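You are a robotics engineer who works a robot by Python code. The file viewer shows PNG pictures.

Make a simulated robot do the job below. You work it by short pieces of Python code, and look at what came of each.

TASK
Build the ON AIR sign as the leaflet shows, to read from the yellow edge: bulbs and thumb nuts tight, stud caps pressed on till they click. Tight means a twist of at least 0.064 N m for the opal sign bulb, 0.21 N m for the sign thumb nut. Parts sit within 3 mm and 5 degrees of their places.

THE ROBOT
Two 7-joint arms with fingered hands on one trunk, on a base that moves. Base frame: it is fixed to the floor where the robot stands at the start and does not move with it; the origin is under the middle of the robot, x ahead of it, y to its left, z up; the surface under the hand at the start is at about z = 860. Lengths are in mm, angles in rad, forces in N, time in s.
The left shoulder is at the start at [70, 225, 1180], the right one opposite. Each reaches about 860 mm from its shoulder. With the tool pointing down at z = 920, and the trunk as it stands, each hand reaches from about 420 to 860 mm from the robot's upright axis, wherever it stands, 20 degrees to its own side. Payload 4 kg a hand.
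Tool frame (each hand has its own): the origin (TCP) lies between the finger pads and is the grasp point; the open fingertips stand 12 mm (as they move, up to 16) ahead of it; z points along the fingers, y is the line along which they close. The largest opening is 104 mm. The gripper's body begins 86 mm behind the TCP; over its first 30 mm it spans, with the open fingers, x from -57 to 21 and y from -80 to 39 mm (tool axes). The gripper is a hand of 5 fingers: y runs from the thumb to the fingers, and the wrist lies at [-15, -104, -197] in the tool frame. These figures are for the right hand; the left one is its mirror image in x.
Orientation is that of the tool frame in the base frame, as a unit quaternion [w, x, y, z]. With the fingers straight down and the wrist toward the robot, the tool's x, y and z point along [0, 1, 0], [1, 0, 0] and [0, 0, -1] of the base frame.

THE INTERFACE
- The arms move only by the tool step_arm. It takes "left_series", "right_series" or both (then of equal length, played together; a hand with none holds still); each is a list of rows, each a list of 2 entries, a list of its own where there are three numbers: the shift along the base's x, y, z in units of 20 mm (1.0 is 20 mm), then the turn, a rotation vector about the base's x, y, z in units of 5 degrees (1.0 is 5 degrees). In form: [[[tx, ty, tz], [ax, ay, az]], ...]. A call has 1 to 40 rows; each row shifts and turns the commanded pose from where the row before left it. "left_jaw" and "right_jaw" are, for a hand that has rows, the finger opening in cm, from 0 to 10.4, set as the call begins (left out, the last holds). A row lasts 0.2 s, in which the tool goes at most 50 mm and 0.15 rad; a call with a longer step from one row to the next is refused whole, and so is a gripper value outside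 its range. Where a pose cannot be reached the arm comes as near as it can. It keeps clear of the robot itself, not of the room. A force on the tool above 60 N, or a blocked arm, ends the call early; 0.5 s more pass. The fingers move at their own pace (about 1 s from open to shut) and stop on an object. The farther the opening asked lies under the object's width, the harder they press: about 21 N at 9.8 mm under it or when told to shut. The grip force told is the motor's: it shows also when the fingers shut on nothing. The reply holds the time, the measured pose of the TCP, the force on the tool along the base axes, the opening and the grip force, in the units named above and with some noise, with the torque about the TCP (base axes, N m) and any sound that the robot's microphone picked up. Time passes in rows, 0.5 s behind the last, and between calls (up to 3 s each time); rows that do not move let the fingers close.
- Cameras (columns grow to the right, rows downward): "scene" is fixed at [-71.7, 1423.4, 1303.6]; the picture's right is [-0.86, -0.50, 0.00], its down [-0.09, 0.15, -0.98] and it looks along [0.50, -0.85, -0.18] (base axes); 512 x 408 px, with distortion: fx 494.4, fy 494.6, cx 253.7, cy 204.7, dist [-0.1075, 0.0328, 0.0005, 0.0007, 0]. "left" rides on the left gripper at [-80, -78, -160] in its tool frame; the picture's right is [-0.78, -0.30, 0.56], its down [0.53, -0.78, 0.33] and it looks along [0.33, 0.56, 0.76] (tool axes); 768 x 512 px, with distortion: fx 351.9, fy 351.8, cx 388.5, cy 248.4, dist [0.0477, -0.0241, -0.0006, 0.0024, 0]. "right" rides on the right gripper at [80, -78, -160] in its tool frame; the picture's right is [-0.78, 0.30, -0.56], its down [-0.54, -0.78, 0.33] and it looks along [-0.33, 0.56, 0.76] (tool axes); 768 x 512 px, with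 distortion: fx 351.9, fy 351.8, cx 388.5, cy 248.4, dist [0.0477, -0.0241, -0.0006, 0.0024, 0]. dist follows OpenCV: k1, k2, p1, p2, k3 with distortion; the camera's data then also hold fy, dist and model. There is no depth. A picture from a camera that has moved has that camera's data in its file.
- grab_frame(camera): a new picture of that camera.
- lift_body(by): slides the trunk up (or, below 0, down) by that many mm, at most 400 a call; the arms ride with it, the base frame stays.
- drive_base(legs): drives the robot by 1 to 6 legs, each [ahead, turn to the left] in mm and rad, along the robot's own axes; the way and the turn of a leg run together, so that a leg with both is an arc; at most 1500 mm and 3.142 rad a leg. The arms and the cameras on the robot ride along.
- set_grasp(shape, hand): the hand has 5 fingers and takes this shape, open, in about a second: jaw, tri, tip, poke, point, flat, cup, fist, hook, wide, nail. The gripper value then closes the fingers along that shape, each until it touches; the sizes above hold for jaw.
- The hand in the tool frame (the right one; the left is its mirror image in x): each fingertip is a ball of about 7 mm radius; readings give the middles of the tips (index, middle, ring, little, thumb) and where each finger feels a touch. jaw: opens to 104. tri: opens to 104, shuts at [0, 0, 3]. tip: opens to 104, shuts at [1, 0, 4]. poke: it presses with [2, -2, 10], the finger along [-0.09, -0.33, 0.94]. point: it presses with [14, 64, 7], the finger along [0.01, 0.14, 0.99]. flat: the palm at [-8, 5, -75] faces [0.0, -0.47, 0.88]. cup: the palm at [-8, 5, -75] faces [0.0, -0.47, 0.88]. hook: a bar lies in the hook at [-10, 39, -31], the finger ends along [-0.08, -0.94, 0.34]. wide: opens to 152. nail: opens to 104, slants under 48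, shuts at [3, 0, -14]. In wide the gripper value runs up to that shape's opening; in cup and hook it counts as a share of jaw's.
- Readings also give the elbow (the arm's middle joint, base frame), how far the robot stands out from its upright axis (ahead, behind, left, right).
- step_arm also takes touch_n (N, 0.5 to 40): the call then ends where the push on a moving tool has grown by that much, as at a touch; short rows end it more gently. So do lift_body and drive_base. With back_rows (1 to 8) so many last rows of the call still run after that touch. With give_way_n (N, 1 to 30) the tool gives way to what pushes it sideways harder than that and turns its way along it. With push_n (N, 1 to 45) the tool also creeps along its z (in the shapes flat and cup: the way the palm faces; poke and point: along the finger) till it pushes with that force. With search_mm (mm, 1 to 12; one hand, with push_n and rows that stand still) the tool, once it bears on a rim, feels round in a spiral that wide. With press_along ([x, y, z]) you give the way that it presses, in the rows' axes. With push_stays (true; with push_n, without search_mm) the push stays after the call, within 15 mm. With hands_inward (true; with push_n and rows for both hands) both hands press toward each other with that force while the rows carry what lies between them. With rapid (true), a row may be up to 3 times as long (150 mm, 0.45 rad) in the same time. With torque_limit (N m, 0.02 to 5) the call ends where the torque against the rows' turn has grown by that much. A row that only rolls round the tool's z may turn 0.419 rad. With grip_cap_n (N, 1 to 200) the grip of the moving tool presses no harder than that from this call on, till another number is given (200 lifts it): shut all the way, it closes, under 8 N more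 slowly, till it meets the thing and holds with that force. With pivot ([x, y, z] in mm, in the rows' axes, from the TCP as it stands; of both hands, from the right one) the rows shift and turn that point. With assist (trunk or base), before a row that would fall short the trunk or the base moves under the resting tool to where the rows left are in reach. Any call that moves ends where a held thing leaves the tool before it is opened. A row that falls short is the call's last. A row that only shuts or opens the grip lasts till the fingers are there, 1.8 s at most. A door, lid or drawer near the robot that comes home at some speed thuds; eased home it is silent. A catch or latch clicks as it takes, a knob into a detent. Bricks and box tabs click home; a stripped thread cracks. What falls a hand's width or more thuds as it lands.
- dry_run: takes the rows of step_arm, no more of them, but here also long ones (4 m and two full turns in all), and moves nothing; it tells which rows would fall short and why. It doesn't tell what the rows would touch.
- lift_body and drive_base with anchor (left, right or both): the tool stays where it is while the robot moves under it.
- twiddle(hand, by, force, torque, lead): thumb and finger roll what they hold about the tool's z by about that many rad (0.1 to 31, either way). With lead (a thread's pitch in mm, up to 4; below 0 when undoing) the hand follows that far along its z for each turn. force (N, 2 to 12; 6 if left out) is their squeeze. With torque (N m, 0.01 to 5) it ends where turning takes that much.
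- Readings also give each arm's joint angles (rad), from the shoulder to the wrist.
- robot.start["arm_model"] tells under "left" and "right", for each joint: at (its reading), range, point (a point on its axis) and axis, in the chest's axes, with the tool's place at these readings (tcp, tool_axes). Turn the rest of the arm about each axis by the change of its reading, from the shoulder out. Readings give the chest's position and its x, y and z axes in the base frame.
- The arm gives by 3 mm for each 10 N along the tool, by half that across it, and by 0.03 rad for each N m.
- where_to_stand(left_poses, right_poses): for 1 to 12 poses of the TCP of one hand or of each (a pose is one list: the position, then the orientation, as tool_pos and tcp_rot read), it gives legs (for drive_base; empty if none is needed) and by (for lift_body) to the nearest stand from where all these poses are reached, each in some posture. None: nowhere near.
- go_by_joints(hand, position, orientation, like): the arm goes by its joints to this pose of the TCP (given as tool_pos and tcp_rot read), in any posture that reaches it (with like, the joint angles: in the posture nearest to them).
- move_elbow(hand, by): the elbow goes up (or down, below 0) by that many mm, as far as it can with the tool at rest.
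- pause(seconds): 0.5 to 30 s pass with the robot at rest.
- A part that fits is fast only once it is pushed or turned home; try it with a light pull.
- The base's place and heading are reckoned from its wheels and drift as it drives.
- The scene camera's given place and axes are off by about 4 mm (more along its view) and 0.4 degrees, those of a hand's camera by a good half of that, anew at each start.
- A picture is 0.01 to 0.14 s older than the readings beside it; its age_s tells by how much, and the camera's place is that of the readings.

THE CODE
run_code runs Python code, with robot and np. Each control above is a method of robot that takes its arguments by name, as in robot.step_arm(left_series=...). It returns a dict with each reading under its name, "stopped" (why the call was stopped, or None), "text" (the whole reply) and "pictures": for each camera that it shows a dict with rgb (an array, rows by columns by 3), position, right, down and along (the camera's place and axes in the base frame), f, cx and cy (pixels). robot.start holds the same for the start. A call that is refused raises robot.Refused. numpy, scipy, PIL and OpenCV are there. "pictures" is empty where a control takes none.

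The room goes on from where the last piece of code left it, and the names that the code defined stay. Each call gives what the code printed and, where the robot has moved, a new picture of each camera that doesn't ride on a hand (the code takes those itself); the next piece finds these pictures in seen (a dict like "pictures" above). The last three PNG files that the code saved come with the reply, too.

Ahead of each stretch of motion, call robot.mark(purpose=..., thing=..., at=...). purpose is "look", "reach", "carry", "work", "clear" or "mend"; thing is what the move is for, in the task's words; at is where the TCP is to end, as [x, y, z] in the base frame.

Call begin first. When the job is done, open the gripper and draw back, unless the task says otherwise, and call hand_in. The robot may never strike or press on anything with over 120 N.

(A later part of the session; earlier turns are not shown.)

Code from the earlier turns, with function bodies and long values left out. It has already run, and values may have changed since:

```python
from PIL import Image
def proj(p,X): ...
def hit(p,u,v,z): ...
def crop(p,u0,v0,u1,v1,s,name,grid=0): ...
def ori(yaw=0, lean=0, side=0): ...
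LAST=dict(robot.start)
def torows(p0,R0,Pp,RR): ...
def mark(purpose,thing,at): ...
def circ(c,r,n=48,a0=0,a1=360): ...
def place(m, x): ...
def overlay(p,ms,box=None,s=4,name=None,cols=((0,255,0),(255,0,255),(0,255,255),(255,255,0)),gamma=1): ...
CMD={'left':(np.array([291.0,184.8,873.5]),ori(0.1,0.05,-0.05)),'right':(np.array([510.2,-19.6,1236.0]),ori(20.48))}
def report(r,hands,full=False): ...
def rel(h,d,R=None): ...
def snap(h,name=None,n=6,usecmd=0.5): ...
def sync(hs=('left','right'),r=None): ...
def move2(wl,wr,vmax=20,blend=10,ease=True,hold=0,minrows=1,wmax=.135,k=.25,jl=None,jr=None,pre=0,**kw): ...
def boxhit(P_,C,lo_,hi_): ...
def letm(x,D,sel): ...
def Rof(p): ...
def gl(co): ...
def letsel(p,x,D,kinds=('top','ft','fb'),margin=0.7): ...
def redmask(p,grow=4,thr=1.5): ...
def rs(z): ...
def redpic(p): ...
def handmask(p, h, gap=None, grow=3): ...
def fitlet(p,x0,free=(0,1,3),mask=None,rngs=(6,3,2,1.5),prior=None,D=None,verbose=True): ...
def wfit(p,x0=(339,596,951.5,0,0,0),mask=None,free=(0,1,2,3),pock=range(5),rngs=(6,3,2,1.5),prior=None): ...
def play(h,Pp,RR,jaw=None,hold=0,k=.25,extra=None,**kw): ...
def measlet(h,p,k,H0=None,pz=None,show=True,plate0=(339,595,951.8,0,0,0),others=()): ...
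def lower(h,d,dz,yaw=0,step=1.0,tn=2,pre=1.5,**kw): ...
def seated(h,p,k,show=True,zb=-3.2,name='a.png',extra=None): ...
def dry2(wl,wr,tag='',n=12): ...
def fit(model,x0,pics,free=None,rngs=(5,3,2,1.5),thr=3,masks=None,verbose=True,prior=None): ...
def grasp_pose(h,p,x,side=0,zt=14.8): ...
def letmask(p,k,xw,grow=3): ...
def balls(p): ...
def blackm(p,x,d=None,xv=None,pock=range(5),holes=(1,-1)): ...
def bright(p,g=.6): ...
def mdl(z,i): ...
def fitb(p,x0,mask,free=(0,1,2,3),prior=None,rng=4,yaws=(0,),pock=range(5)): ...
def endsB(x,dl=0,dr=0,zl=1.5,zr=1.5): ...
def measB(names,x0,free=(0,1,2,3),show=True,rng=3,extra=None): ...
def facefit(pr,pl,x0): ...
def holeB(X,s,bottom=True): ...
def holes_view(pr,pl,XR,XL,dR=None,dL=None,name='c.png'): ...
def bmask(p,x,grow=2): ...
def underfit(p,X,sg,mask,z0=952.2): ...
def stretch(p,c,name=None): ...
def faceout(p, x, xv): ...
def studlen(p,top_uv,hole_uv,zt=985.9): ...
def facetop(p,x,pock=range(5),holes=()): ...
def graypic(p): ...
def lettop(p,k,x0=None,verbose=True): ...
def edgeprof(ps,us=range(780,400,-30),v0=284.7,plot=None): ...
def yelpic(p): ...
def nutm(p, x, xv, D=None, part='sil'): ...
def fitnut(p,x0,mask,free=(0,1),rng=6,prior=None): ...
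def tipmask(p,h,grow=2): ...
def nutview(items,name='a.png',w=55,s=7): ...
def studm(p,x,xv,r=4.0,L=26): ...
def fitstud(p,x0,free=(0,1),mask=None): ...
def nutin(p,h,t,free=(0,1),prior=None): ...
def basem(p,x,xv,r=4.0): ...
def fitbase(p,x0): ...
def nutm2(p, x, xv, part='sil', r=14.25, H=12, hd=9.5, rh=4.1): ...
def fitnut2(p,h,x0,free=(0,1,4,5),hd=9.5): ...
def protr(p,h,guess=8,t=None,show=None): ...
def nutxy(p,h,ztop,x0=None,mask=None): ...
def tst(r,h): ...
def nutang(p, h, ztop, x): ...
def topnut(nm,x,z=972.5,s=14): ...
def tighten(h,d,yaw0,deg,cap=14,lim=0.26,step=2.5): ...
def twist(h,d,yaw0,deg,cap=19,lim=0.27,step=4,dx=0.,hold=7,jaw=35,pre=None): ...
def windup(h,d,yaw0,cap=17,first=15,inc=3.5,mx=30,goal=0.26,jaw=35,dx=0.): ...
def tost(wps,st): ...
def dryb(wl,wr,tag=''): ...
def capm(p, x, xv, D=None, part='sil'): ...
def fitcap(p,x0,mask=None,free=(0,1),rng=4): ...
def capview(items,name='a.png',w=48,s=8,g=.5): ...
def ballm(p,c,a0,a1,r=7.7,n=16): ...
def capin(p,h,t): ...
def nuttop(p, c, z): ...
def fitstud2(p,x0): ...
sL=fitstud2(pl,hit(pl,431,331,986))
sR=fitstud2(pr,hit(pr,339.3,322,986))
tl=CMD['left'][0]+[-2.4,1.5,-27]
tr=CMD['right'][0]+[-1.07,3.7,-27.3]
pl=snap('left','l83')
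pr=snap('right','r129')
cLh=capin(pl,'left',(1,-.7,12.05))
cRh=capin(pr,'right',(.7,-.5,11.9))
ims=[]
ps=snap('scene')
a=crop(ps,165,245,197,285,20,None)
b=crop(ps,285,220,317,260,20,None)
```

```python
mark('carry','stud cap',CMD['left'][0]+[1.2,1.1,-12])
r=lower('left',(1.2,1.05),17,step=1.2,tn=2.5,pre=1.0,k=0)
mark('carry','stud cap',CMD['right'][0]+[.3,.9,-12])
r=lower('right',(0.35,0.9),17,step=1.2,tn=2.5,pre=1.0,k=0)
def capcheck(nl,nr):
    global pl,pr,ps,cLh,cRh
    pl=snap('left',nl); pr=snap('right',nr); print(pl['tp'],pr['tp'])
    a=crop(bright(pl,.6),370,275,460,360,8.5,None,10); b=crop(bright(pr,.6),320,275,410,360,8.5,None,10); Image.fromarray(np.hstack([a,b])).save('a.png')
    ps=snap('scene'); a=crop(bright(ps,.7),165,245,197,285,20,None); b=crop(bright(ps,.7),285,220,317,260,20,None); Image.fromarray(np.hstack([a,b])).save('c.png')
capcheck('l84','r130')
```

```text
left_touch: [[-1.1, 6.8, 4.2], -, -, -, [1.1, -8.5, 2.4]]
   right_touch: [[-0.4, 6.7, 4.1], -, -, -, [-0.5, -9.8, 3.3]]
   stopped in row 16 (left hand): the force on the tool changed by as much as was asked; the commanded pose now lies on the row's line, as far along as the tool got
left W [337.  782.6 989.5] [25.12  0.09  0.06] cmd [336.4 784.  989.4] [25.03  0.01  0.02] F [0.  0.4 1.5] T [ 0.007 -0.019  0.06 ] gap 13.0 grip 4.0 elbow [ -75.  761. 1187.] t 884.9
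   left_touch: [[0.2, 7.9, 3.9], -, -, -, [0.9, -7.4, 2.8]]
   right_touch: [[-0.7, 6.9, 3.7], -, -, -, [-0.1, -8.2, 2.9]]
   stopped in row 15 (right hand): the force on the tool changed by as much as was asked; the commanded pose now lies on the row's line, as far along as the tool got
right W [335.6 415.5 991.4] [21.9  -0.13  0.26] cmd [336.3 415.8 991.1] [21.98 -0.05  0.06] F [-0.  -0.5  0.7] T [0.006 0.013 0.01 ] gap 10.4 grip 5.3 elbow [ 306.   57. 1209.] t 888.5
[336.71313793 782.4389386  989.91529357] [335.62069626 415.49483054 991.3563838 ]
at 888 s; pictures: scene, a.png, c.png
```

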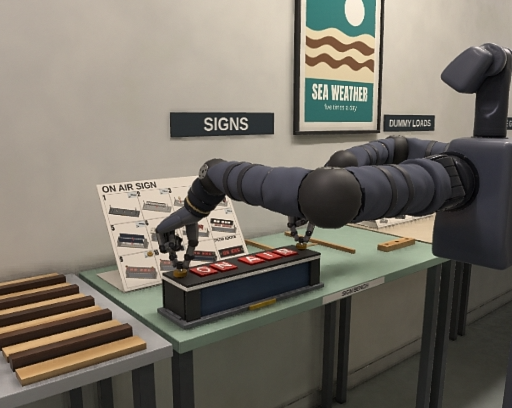

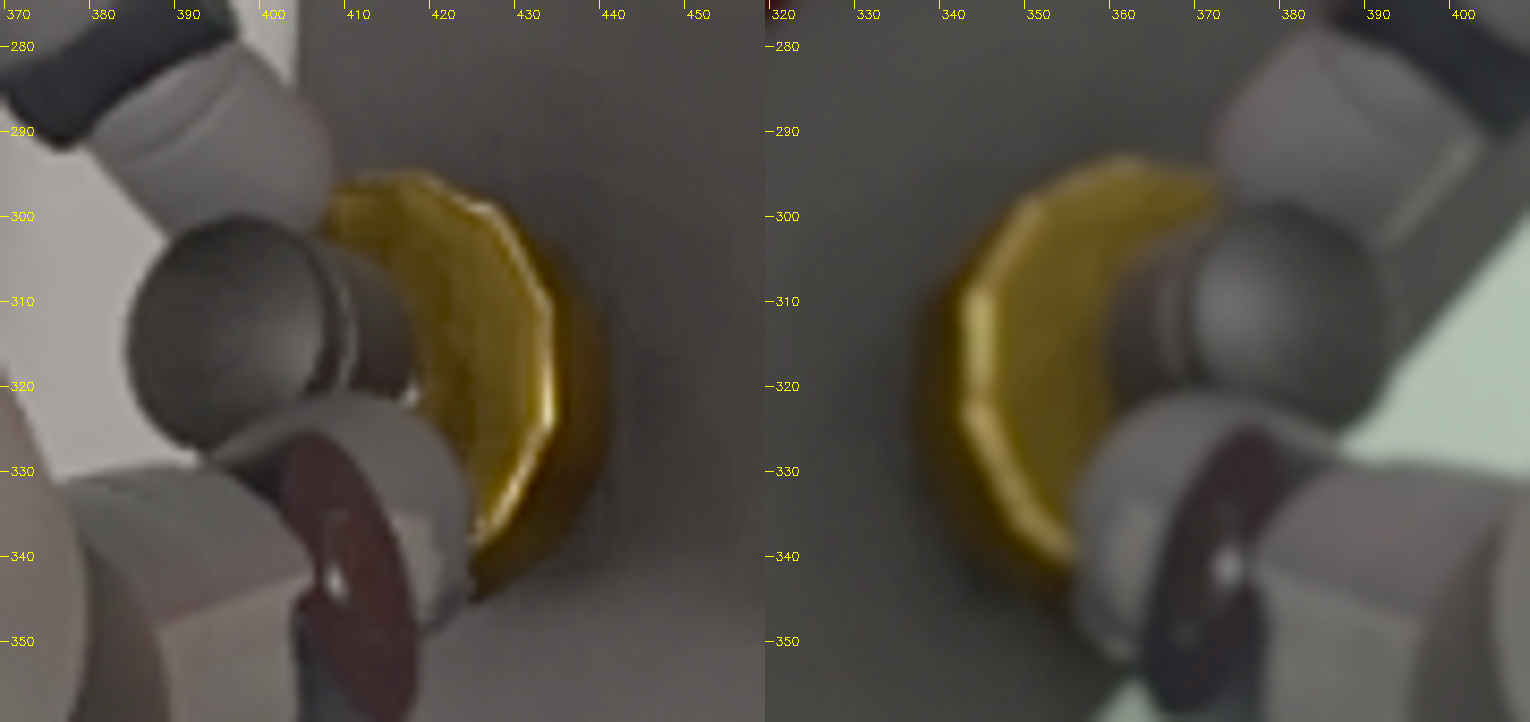

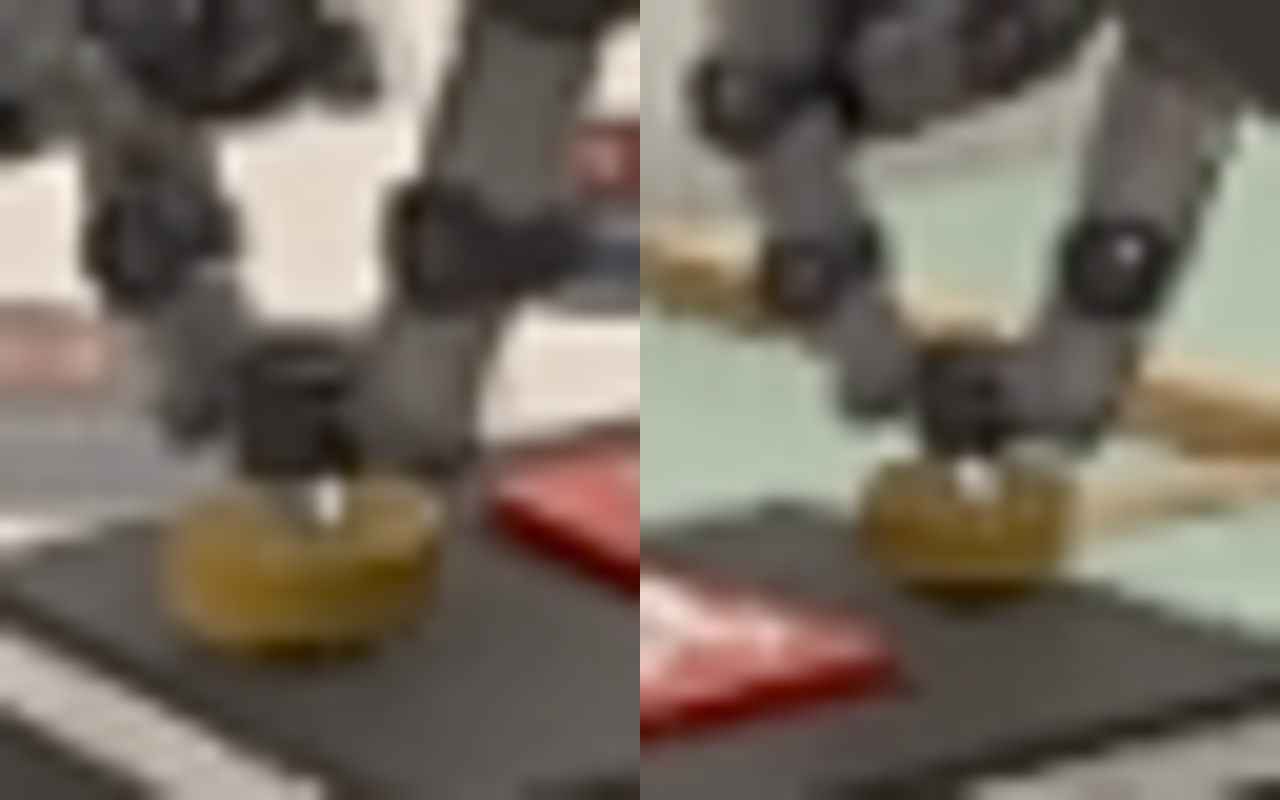

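```python
mark('work','stud caps',CMD['right'][0]+[0,0,17])
dl=CMD['left'][1]@np.array([.6,0,0])
r=move2([rel('left',dl+[0,0,18])],[rel('right',(0,0,17))],jl=22,jr=22,pre=2,vmax=7,k=0)
r=move2([rel('left',(0,0,-1))],[rel('right',(0,0,-1))],jl=0,jr=0,grip_cap_n=4,hold=4,k=0); print(r['left_fingertips'],r['right_fingertips'])
capcheck('l85','r131')
```

```text
heard: snap
left W [ 335.4  782.3 1008.1] [25.13  0.14  0.02] cmd [ 336.1  784.5 1007.4] [25.03  0.01  0.02] F [0.3 0.3 0.6] T [0.002 0.022 0.   ] gap 22.0 grip 0.1 elbow [ -72.  761. 1187.] t 891.0
right W [ 336.2  413.2 1008. ] [21.93 -0.21  0.14] cmd [ 336.3  415.8 1008.1] [21.98 -0.05  0.06] F [-0.2 -0.1 -0.2] T [-0.012 -0.026  0.02 ] gap 21.8 grip 0.0 elbow [ 304.   55. 1218.] t 891.0
left W [ 335.7  781.8 1005.8] [25.04  0.09 -0.01] cmd [ 336.1  784.5 1006.4] [25.03  0.01  0.02] F [-1.  -0.2  0.7] T [ 0.022 -0.002 -0.03 ] gap 0.2 grip 3.2 elbow [ -72.  761. 1187.] t 893.5
right W [ 336.3  413.2 1008.1] [21.91 -0.21  0.17] cmd [ 336.3  415.8 1007.1] [21.98 -0.05  0.06] F [-0.1  0.7 -0.3] T [-0.019 -0.007  0.04 ] gap 0.1 grip 4.1 elbow [ 304.   55. 1218.] t 893.5
[[-1.2, 3.9, 4.2], [8.9, -2.9, -54.0], [25.3, -4.4, -62.4], [36.4, -5.8, -66.6], [-0.4, -7.5, 3.2]] [[0.6, 5.2, 4.8], [-9.4, -4.0, -55.7], [-25.0, -6.0, -62.1], [-36.7, -6.8, -66.4], [0.0, -4.8, 2.7]]
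[ 335.68703544  781.84854379 1005.81561497] [ 336.25934686  413.21762316 1008.08240885]
at 897 s; pictures: scene, a.png, c.png
```

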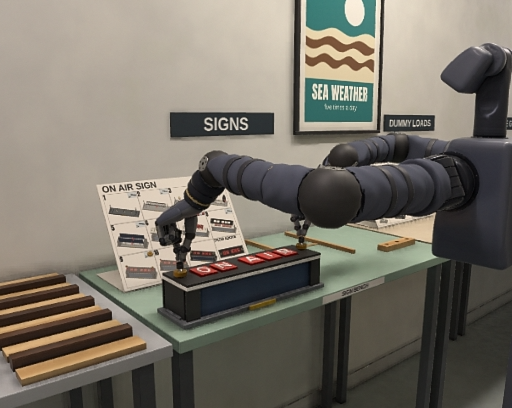

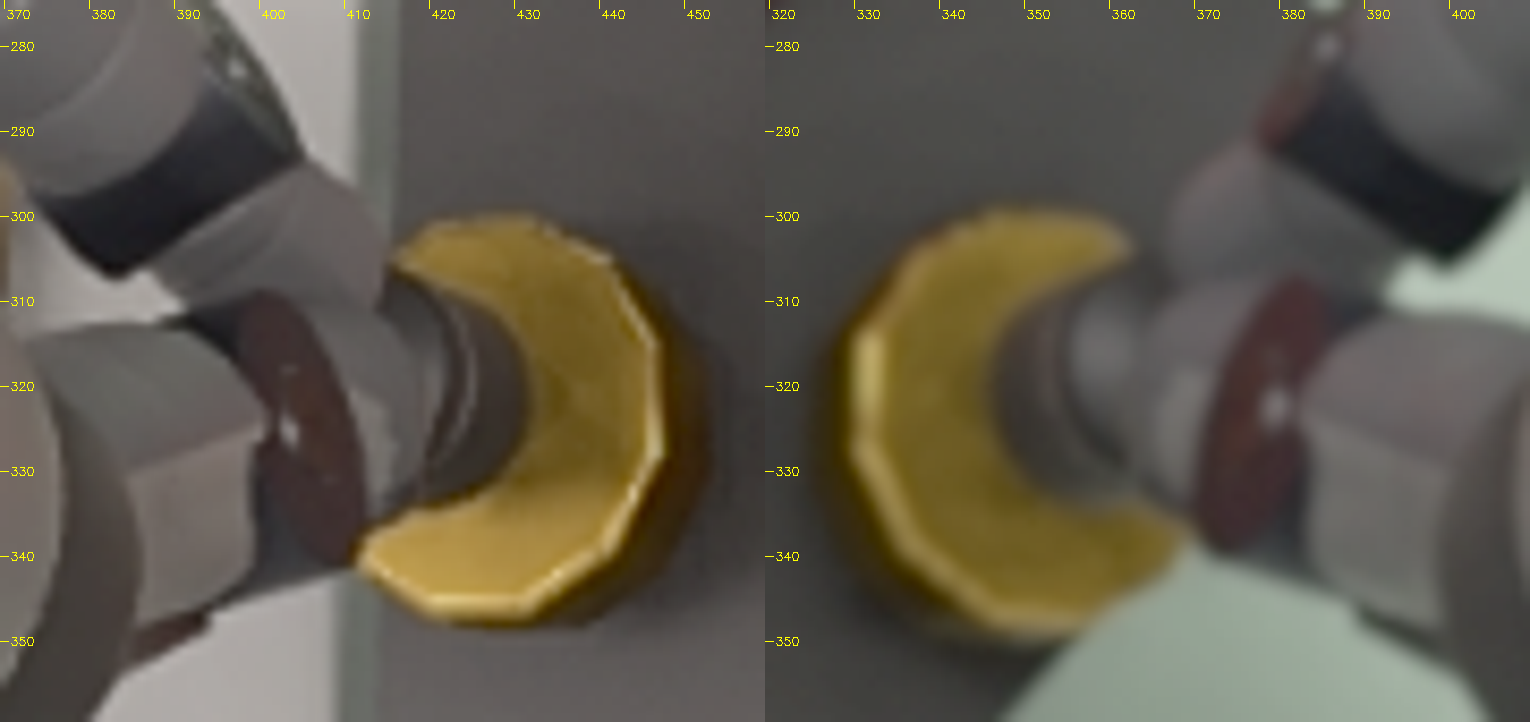

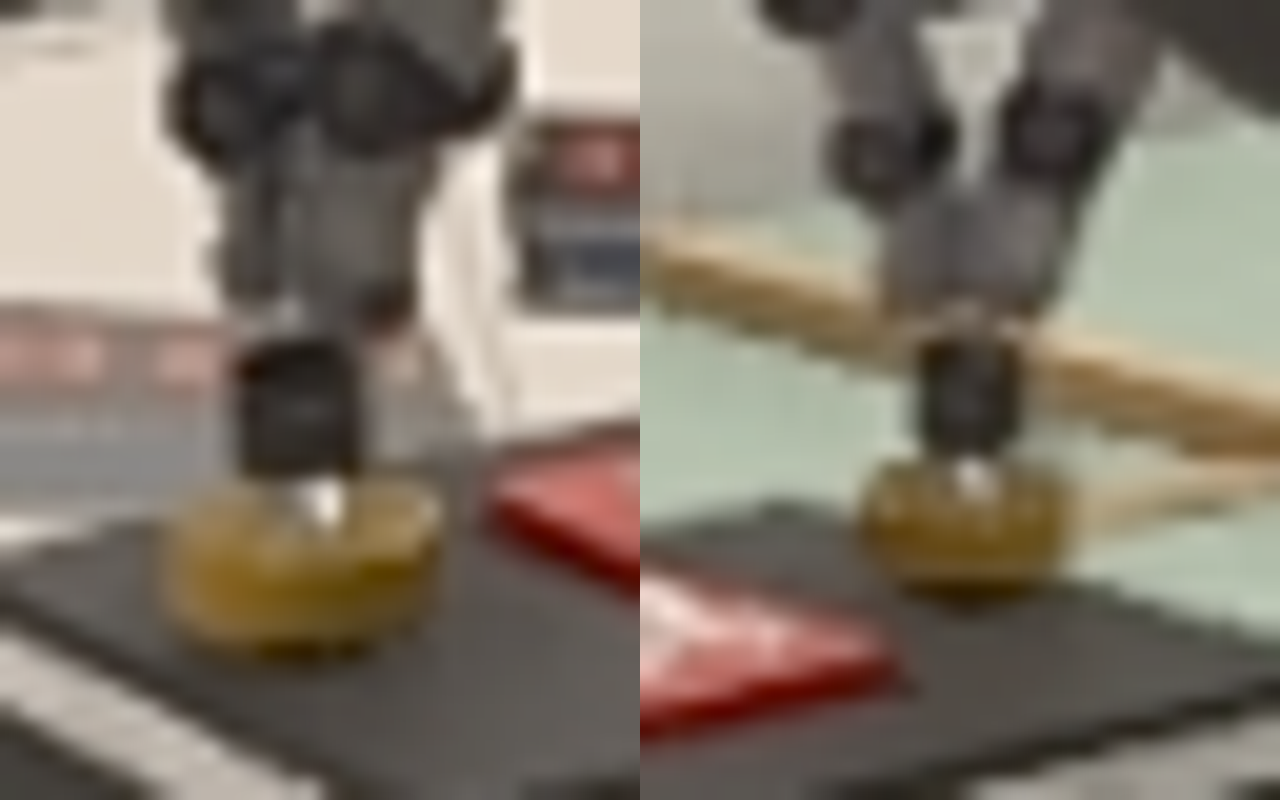

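```python
mark('work','stud cap',CMD['left'][0]+[0,0,-8])
r=lower('left',(0.9,0.4),18,step=1.5,tn=15,pre=1.0,k=0); zl=r['left_tool_pos'][2]
pl=snap('left','l86',n=2); ps=snap('scene',n=3)
a=crop(bright(pl,.6),370,275,460,360,8.5,None,10); b=crop(bright(ps,.7),165,245,197,285,18,None); Image.fromarray(np.hstack([a[:720],b])).save('a.png')
```

```text
stopped in row 14 (left hand): the force on the tool changed by as much as was asked; the commanded pose now lies on the row's line, as far along as the tool got
left W [ 337.2  783.6 1002.6] [25.14  0.75 -0.18] cmd [ 337.   784.9 1002.8] [25.03  0.01  0.02] F [ 1.  -1.2  3.8] T [-0.006 -0.013  0.03 ] gap 0.2 grip 4.3 elbow [ -73.  761. 1186.] t 900.3
at 901 s; pictures: scene, a.png
```

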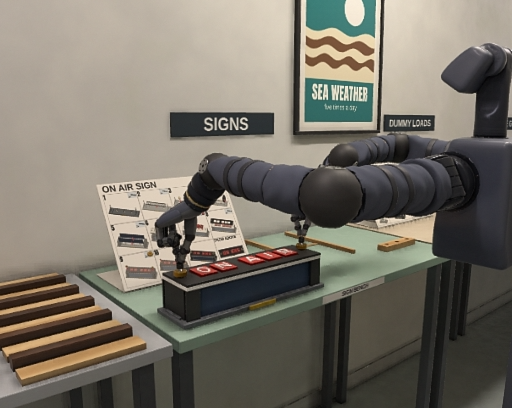

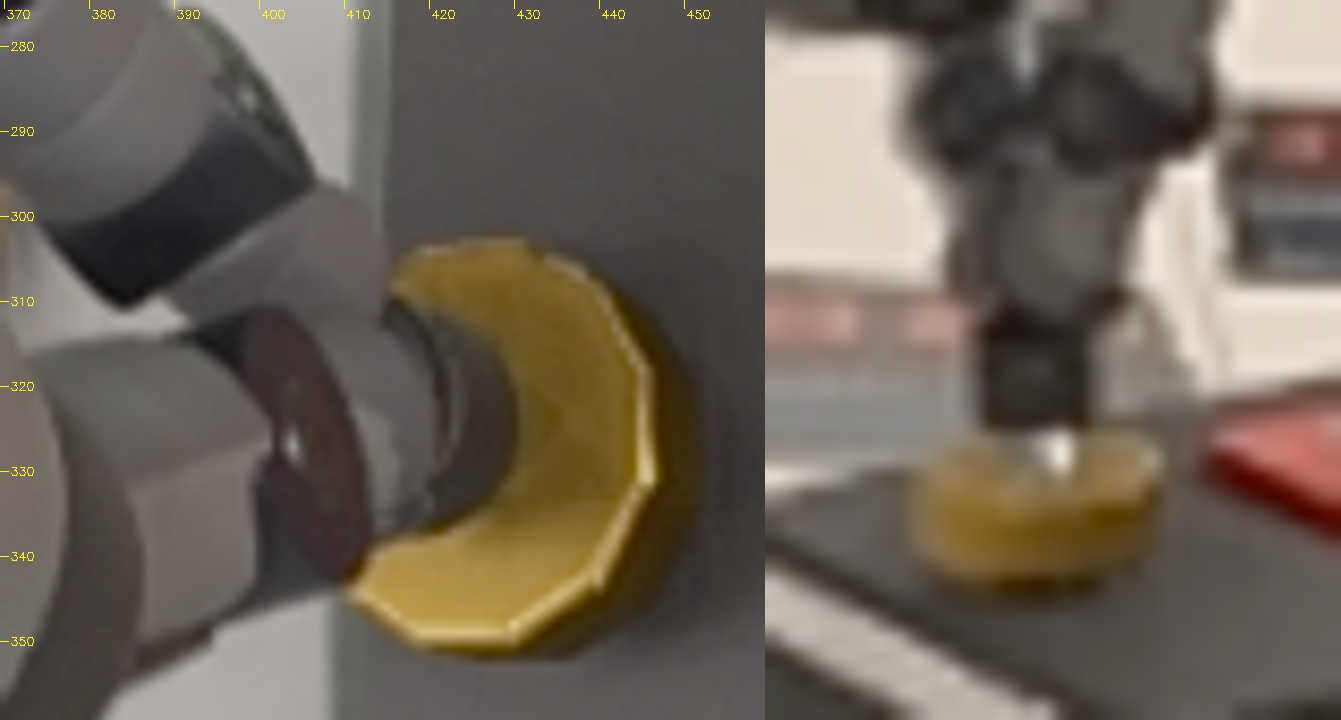

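```python
mark('work','stud cap',CMD['right'][0]+[0,0,-8])
r=lower('right',(0,0),19,step=1.5,tn=15,pre=1.0,k=0)
capcheck('l87','r132')
```

```text
heard: snap
   stopped in row 12 (right hand): the force on the tool changed by as much as was asked; the commanded pose now lies on the row's line, as far along as the tool got
right W [ 336.5  415.4 1001.1] [21.98  0.07  0.4 ] cmd [ 336.3  415.8 1001.4] [21.98 -0.05  0.06] F [-0.7 -0.7  3.3] T [0.   0.   0.01] gap 0.1 grip 3.6 elbow [ 303.   56. 1217.] t 904.3
[ 337.11170616  782.35353863 1004.03364026] [ 336.46337045  415.37881154 1001.13950681]
at 904 s; pictures: scene, a.png, c.png
```

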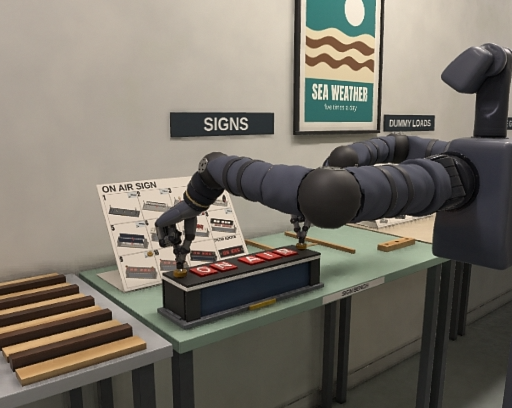

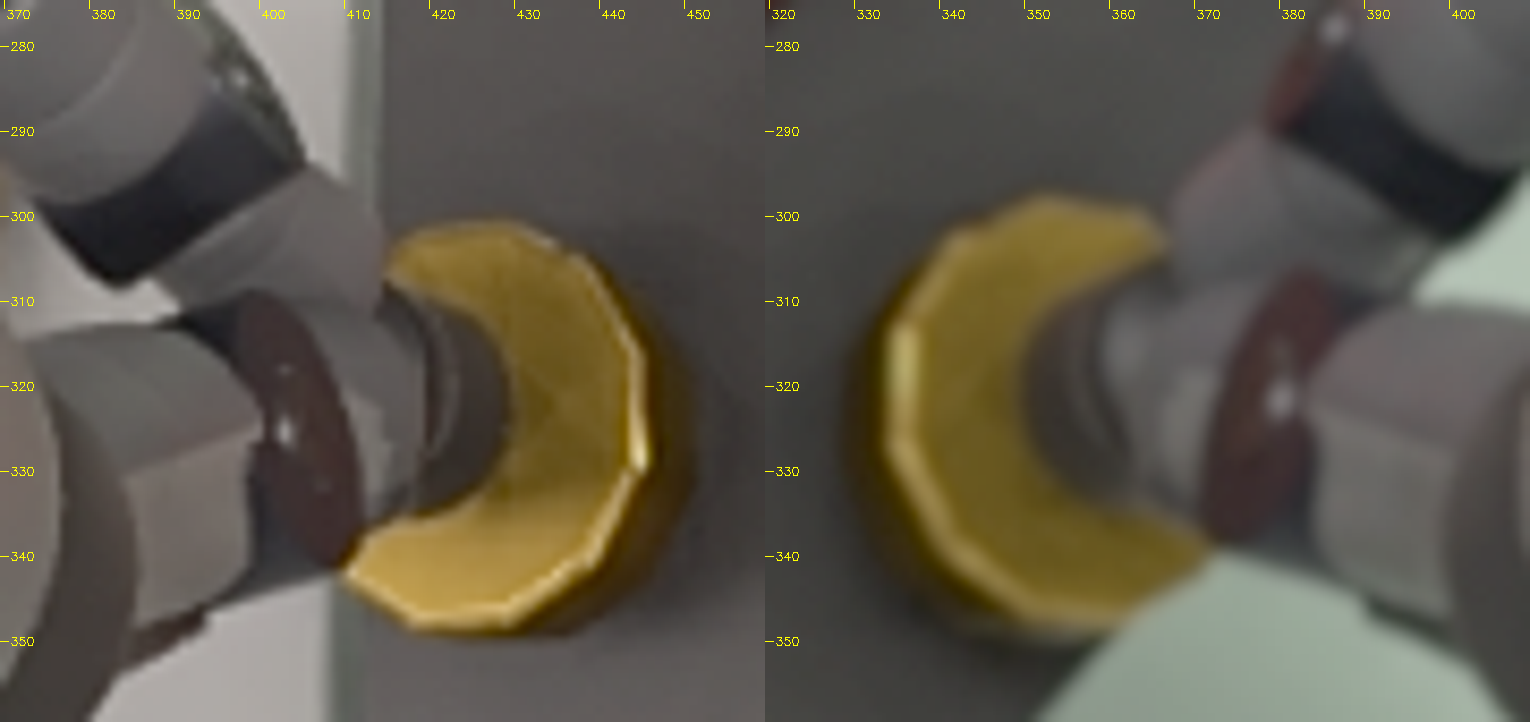

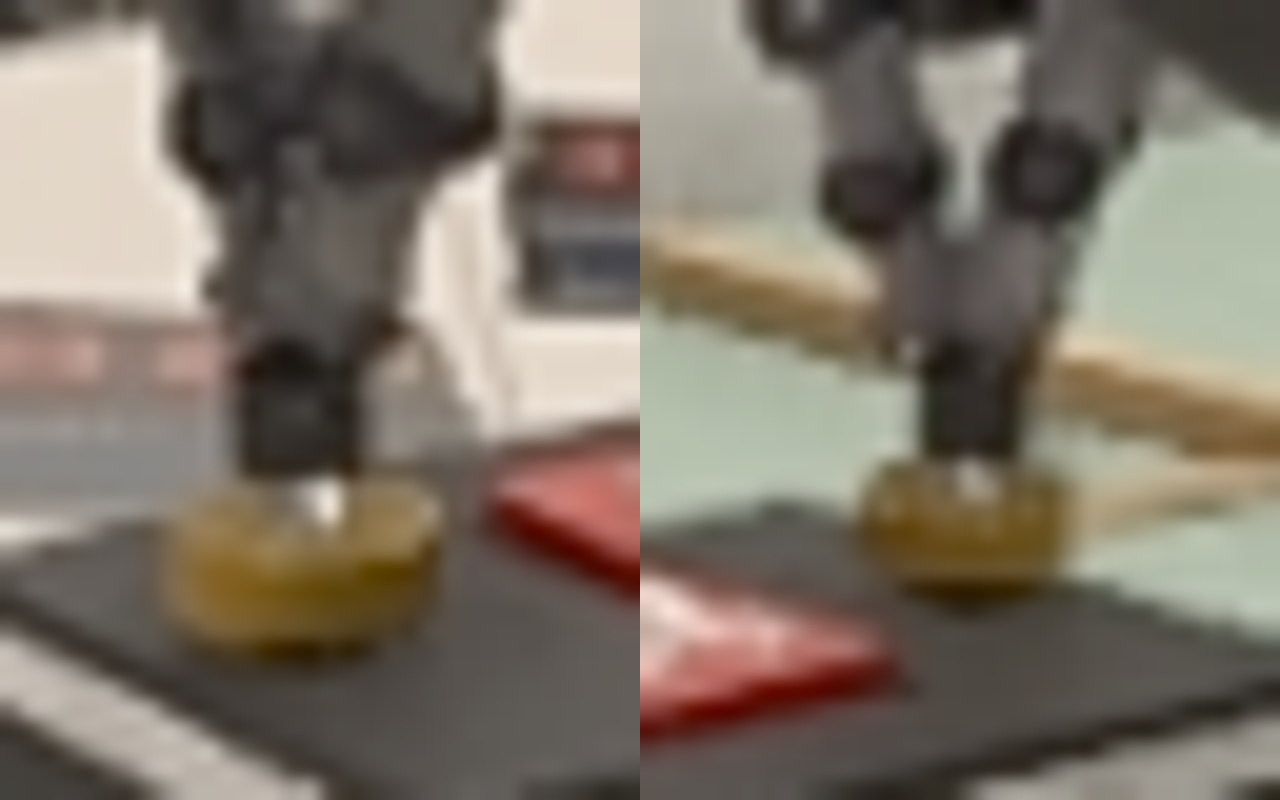

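```python
mark('work','stud caps',np.r_[CMD['right'][0][:2],990.5])
Pl=CMD['left'][0]; Pr=CMD['right'][0]
def rows2(pl_,pr_,**kw):
    a={}
    for h,P_ in(('left',pl_),('right',pr_)):
        a[h+'_series']=torows(*CMD[h],np.array(P_),np.array([CMD[h][1]]*len(P_)))
    r=robot.step_arm(**a,**kw)
    if r['stopped']: LAST.update(r); sync(r=r)
    else:
        for h,P_ in(('left',pl_),('right',pr_)): CMD[h]=(np.array(P_[-1],float),CMD[h][1])
    report(r,['left','right']); return r
zl=[2,2.5,2,-1,-5,-9,-12,-13]; zr=[2,2.5,2,-1,-4,-8,-10.5,-11.3]
r=rows2([Pl+[-.6*min(1,i/3),-.5*min(1,i/3),z] for i,z in enumerate(zl)],[Pr+[0,0,z] for z in zr],left_jaw=2.4,right_jaw=2.4)
capcheck('l88','r133')
```

```text
left W [336.3 782.8 987.8] [25.12  0.01  0.12] cmd [336.4 784.4 989.8] [25.03  0.01  0.02] F [-0.6  0.1  1.2] T [0.028 0.011 0.01 ] gap 24.9 grip 0.0 elbow [ -73.  760. 1186.] t 906.6
right W [335.2 414.5 987.6] [21.95 -0.08  0.32] cmd [336.3 415.8 990.1] [21.98 -0.05  0.06] F [0.3 0.  0. ] T [ 0.044 -0.005 -0.02 ] gap 25.0 grip 0.0 elbow [ 303.   57. 1208.] t 906.6
[336.33333923 782.76938086 987.78543676] [335.22847539 414.54082881 987.63721272]
at 907 s; pictures: scene, a.png, c.png
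```

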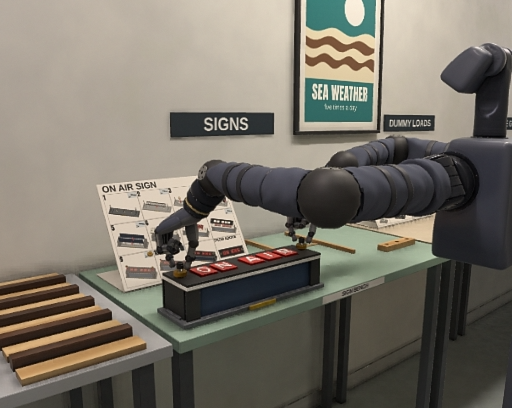

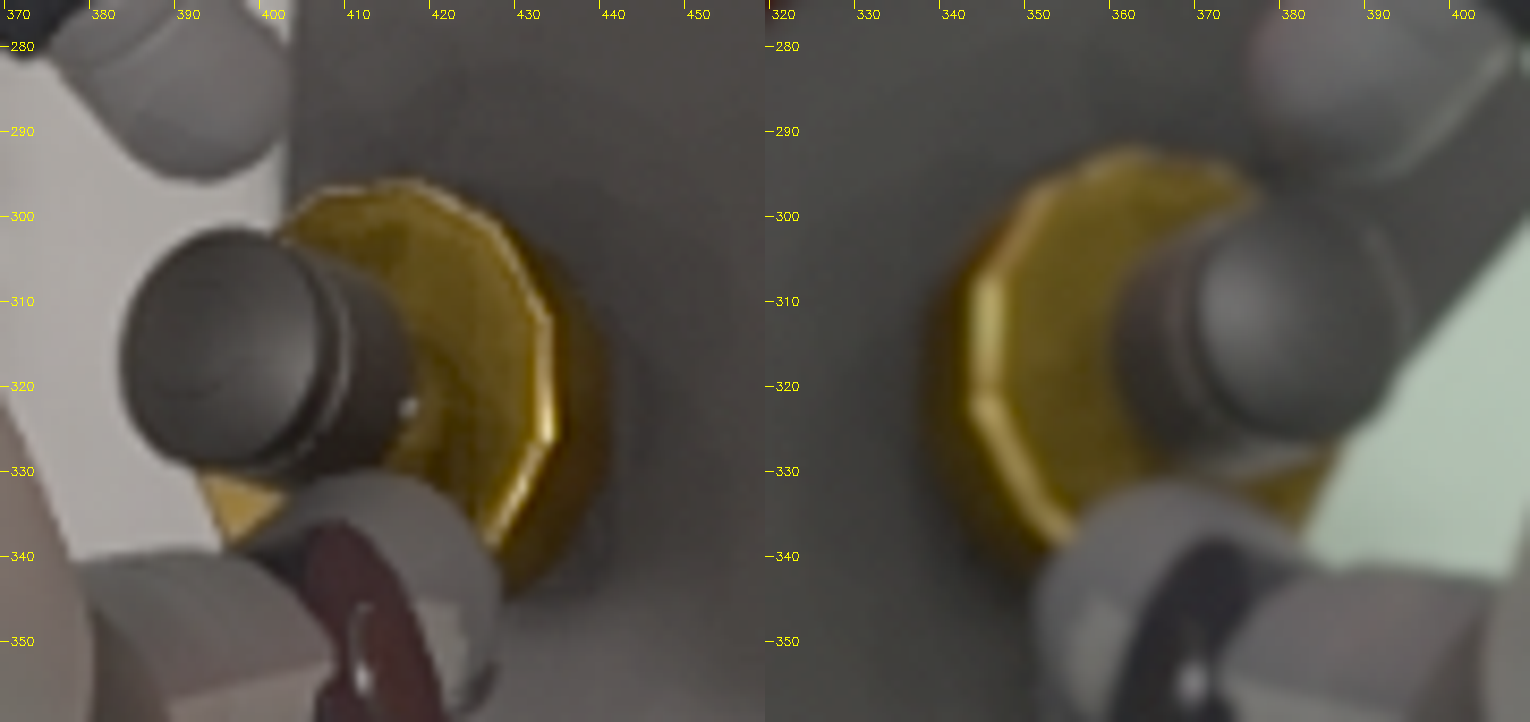

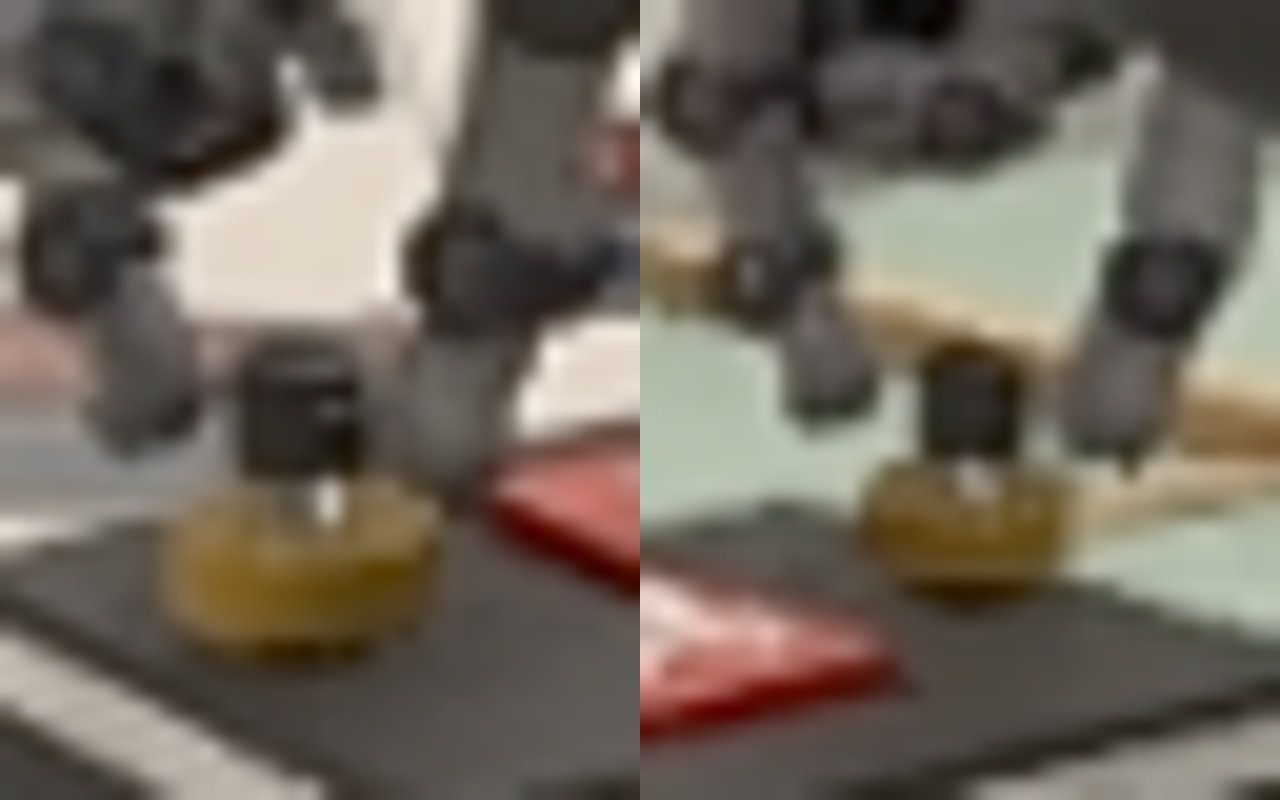

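```python
r0=move2([rel('left',CMD['left'][1]@np.array([1.2,-.7,0]))],[rel('right',(0,0,0))],jl=0,jr=0,grip_cap_n=2.5,hold=7,k=0)
print('mean before',r0['left_mean force'],r0['right_mean force'])
pl0=snap('left','l89',n=2); pr0=snap('right','r134',n=2)
r=move2([rel('left',(0,0,3))],[rel('right',(0,0,3))],vmax=1,ease=False,hold=4,k=0)
print('mean pull',r['left_mean force'],r['right_mean force'])
capcheck('l90','r135')
a=crop(bright(pl0,.6),370,275,460,360,8.5,None,10); b=crop(bright(pr0,.6),320,275,410,360,8.5,None,10); Image.fromarray(np.hstack([a,b])).save('b.png')
```

```text
left_touch: [[0.1, 7.3, 3.6], -, -, -, [0.2, -8.3, 3.4]]
   right_touch: [[1.3, 8.9, 3.6], -, -, -, [0.4, -7.3, 3.2]]
left W [334.5 784.1 990.1] [25.04  0.05  0.07] cmd [335.3 785.2 989.8] [25.03  0.01  0.02] F [-0.2 -1.1 -0.3] T [-0.008  0.05  -0.01 ] gap 12.2 grip 2.6 elbow [ -77.  764. 1189.] t 908.3
right W [335.  414.3 987.8] [21.96 -0.08  0.35] cmd [336.3 415.8 990.1] [21.98 -0.05  0.06] F [-0.7 -0.2  1.3] T [0. 0. 0.] gap 10.2 grip 2.5 elbow [ 303.   57. 1208.] t 908.3
mean before [-0.42, -0.11, -0.07] [-0.05, -0.05, 0.51]
   left_touch: [[-0.6, 7.0, 3.3], -, -, -, [-0.8, -8.9, 3.4]]
   right_touch: [[0.6, 6.8, 3.7], -, -, -, [1.1, -10.5, 3.5]]
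left W [336.5 784.3 991.2] [25.14  0.02  0.16] cmd [335.3 785.2 992.8] [25.03  0.01  0.02] F [-0.6 -1.4 -3. ] T [-0.014  0.037 -0.02 ] gap 12.1 grip 1.9 elbow [ -76.  762. 1188.] t 910.1
right W [336.7 416.  990.9] [21.92 -0.    0.41] cmd [336.3 415.8 993.1] [21.98 -0.05  0.06] F [-0.2 -0.6 -2.7] T [-0.007  0.019  0.05 ] gap 9.0 grip 2.5 elbow [ 304.   56. 1207.] t 910.1
mean pull [-0.96, -0.86, -2.48] [-0.66, -0.49, -2.48]
[336.48977754 784.34024183 991.24715284] [336.67118798 416.03611403 990.92985496]
at 910 s; pictures: scene, a.png, c.png, b.png
```

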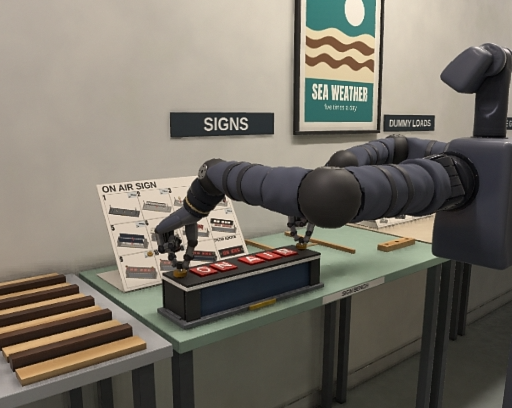

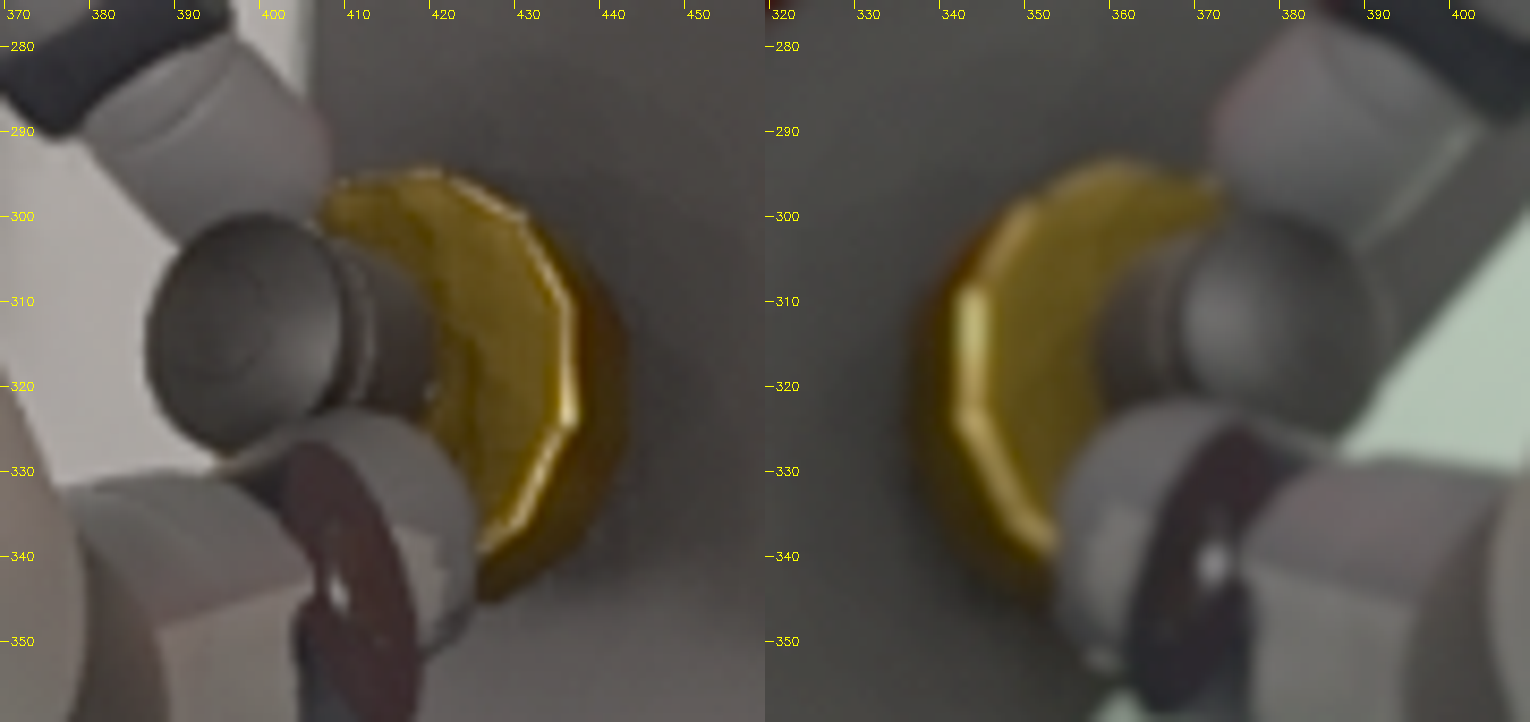

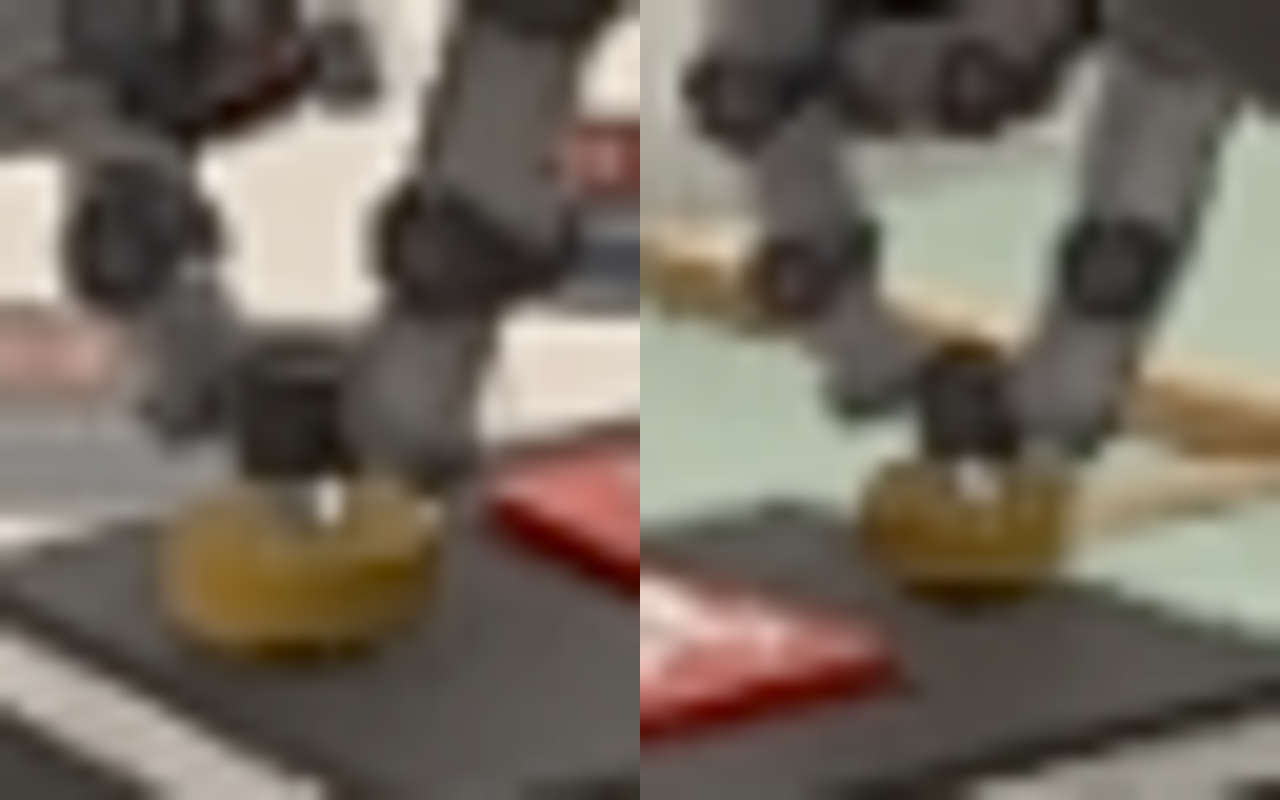

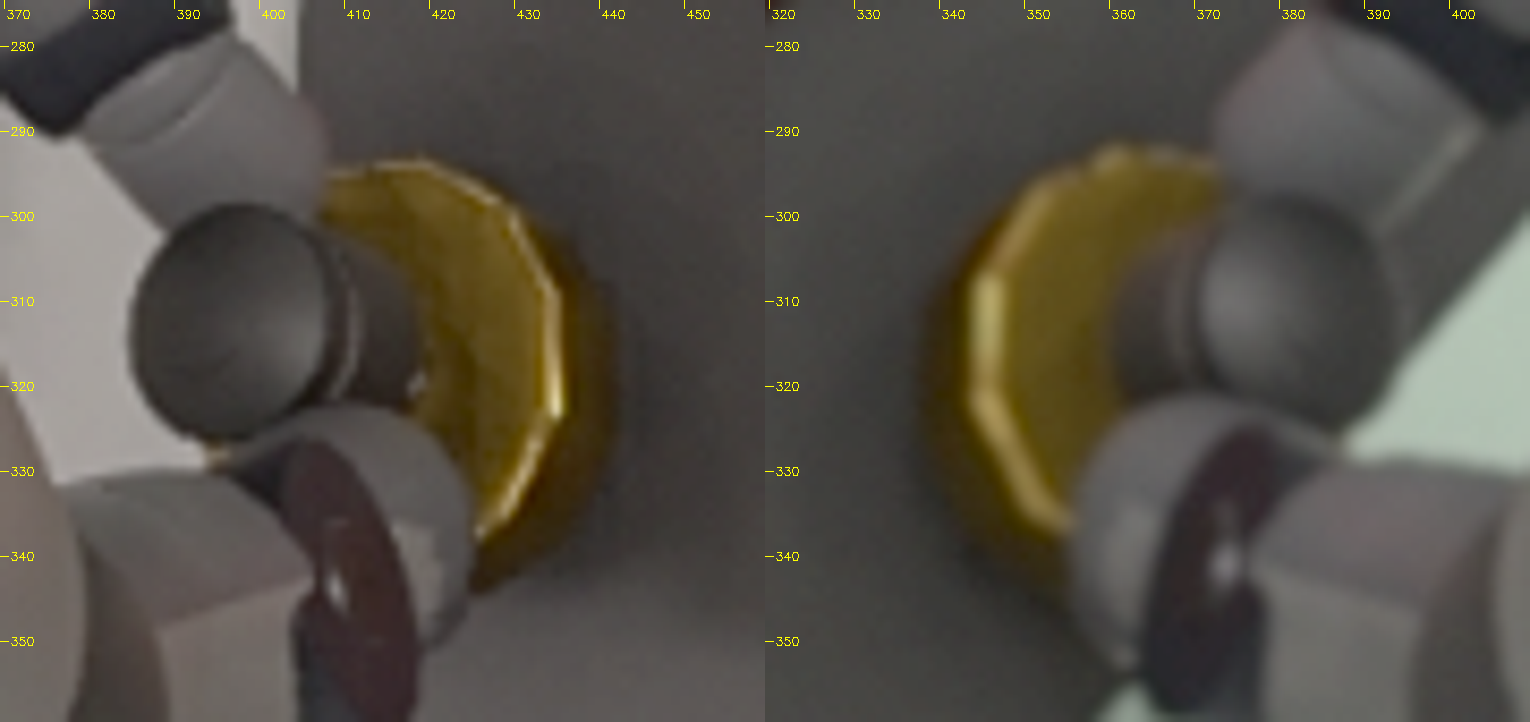

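```python
Pl=CMD['left'][0]; Pr=CMD['right'][0]
wl=[(Pl+[0,0,35],ori(25)),((300,740,1085),ori(18)),((270,700,1110),ori(12))]
wr=[(Pr+[0,0,35],ori(22)),((345,330,1085),ori(20)),((350,230,1110),ori(18))]
dry2(wl,wr)
mark('clear','stud caps',(350,230,1110))
r=move2(wl,wr,vmax=22,blend=15,jl=60,jr=60,pre=2,grip_cap_n=200)
pl=snap('left','l91'); pr=snap('right','r136'); ps=snap('scene','sfinal')
Image.fromarray(np.vstack([pl['rgb'],pr['rgb']])).save('a.png'); crop(ps,150,230,340,340,8,'c.png');
```

```text
38 every row is in reach
left W [ 271.   699.2 1109.4] [12.    0.21  0.13] cmd [ 270.2  699.7 1109.7] [12.    0.05  0.03] F [ 0.1 -0.2  0.5] T [ 0.004 -0.009 -0.03 ] gap 61.2 grip 0.0 elbow [-122.  752. 1205.] t 914.8
right W [ 348.7  230.2 1109.3] [17.85 -0.37  0.28] cmd [ 349.7  229.8 1110. ] [17.96 -0.09  0.07] F [-1.  -0.7  0. ] T [-0.009 -0.004  0.03 ] gap 62.0 grip 0.1 elbow [ 281. -124. 1261.] t 914.8
at 915 s; pictures: scene, a.png, c.png
```

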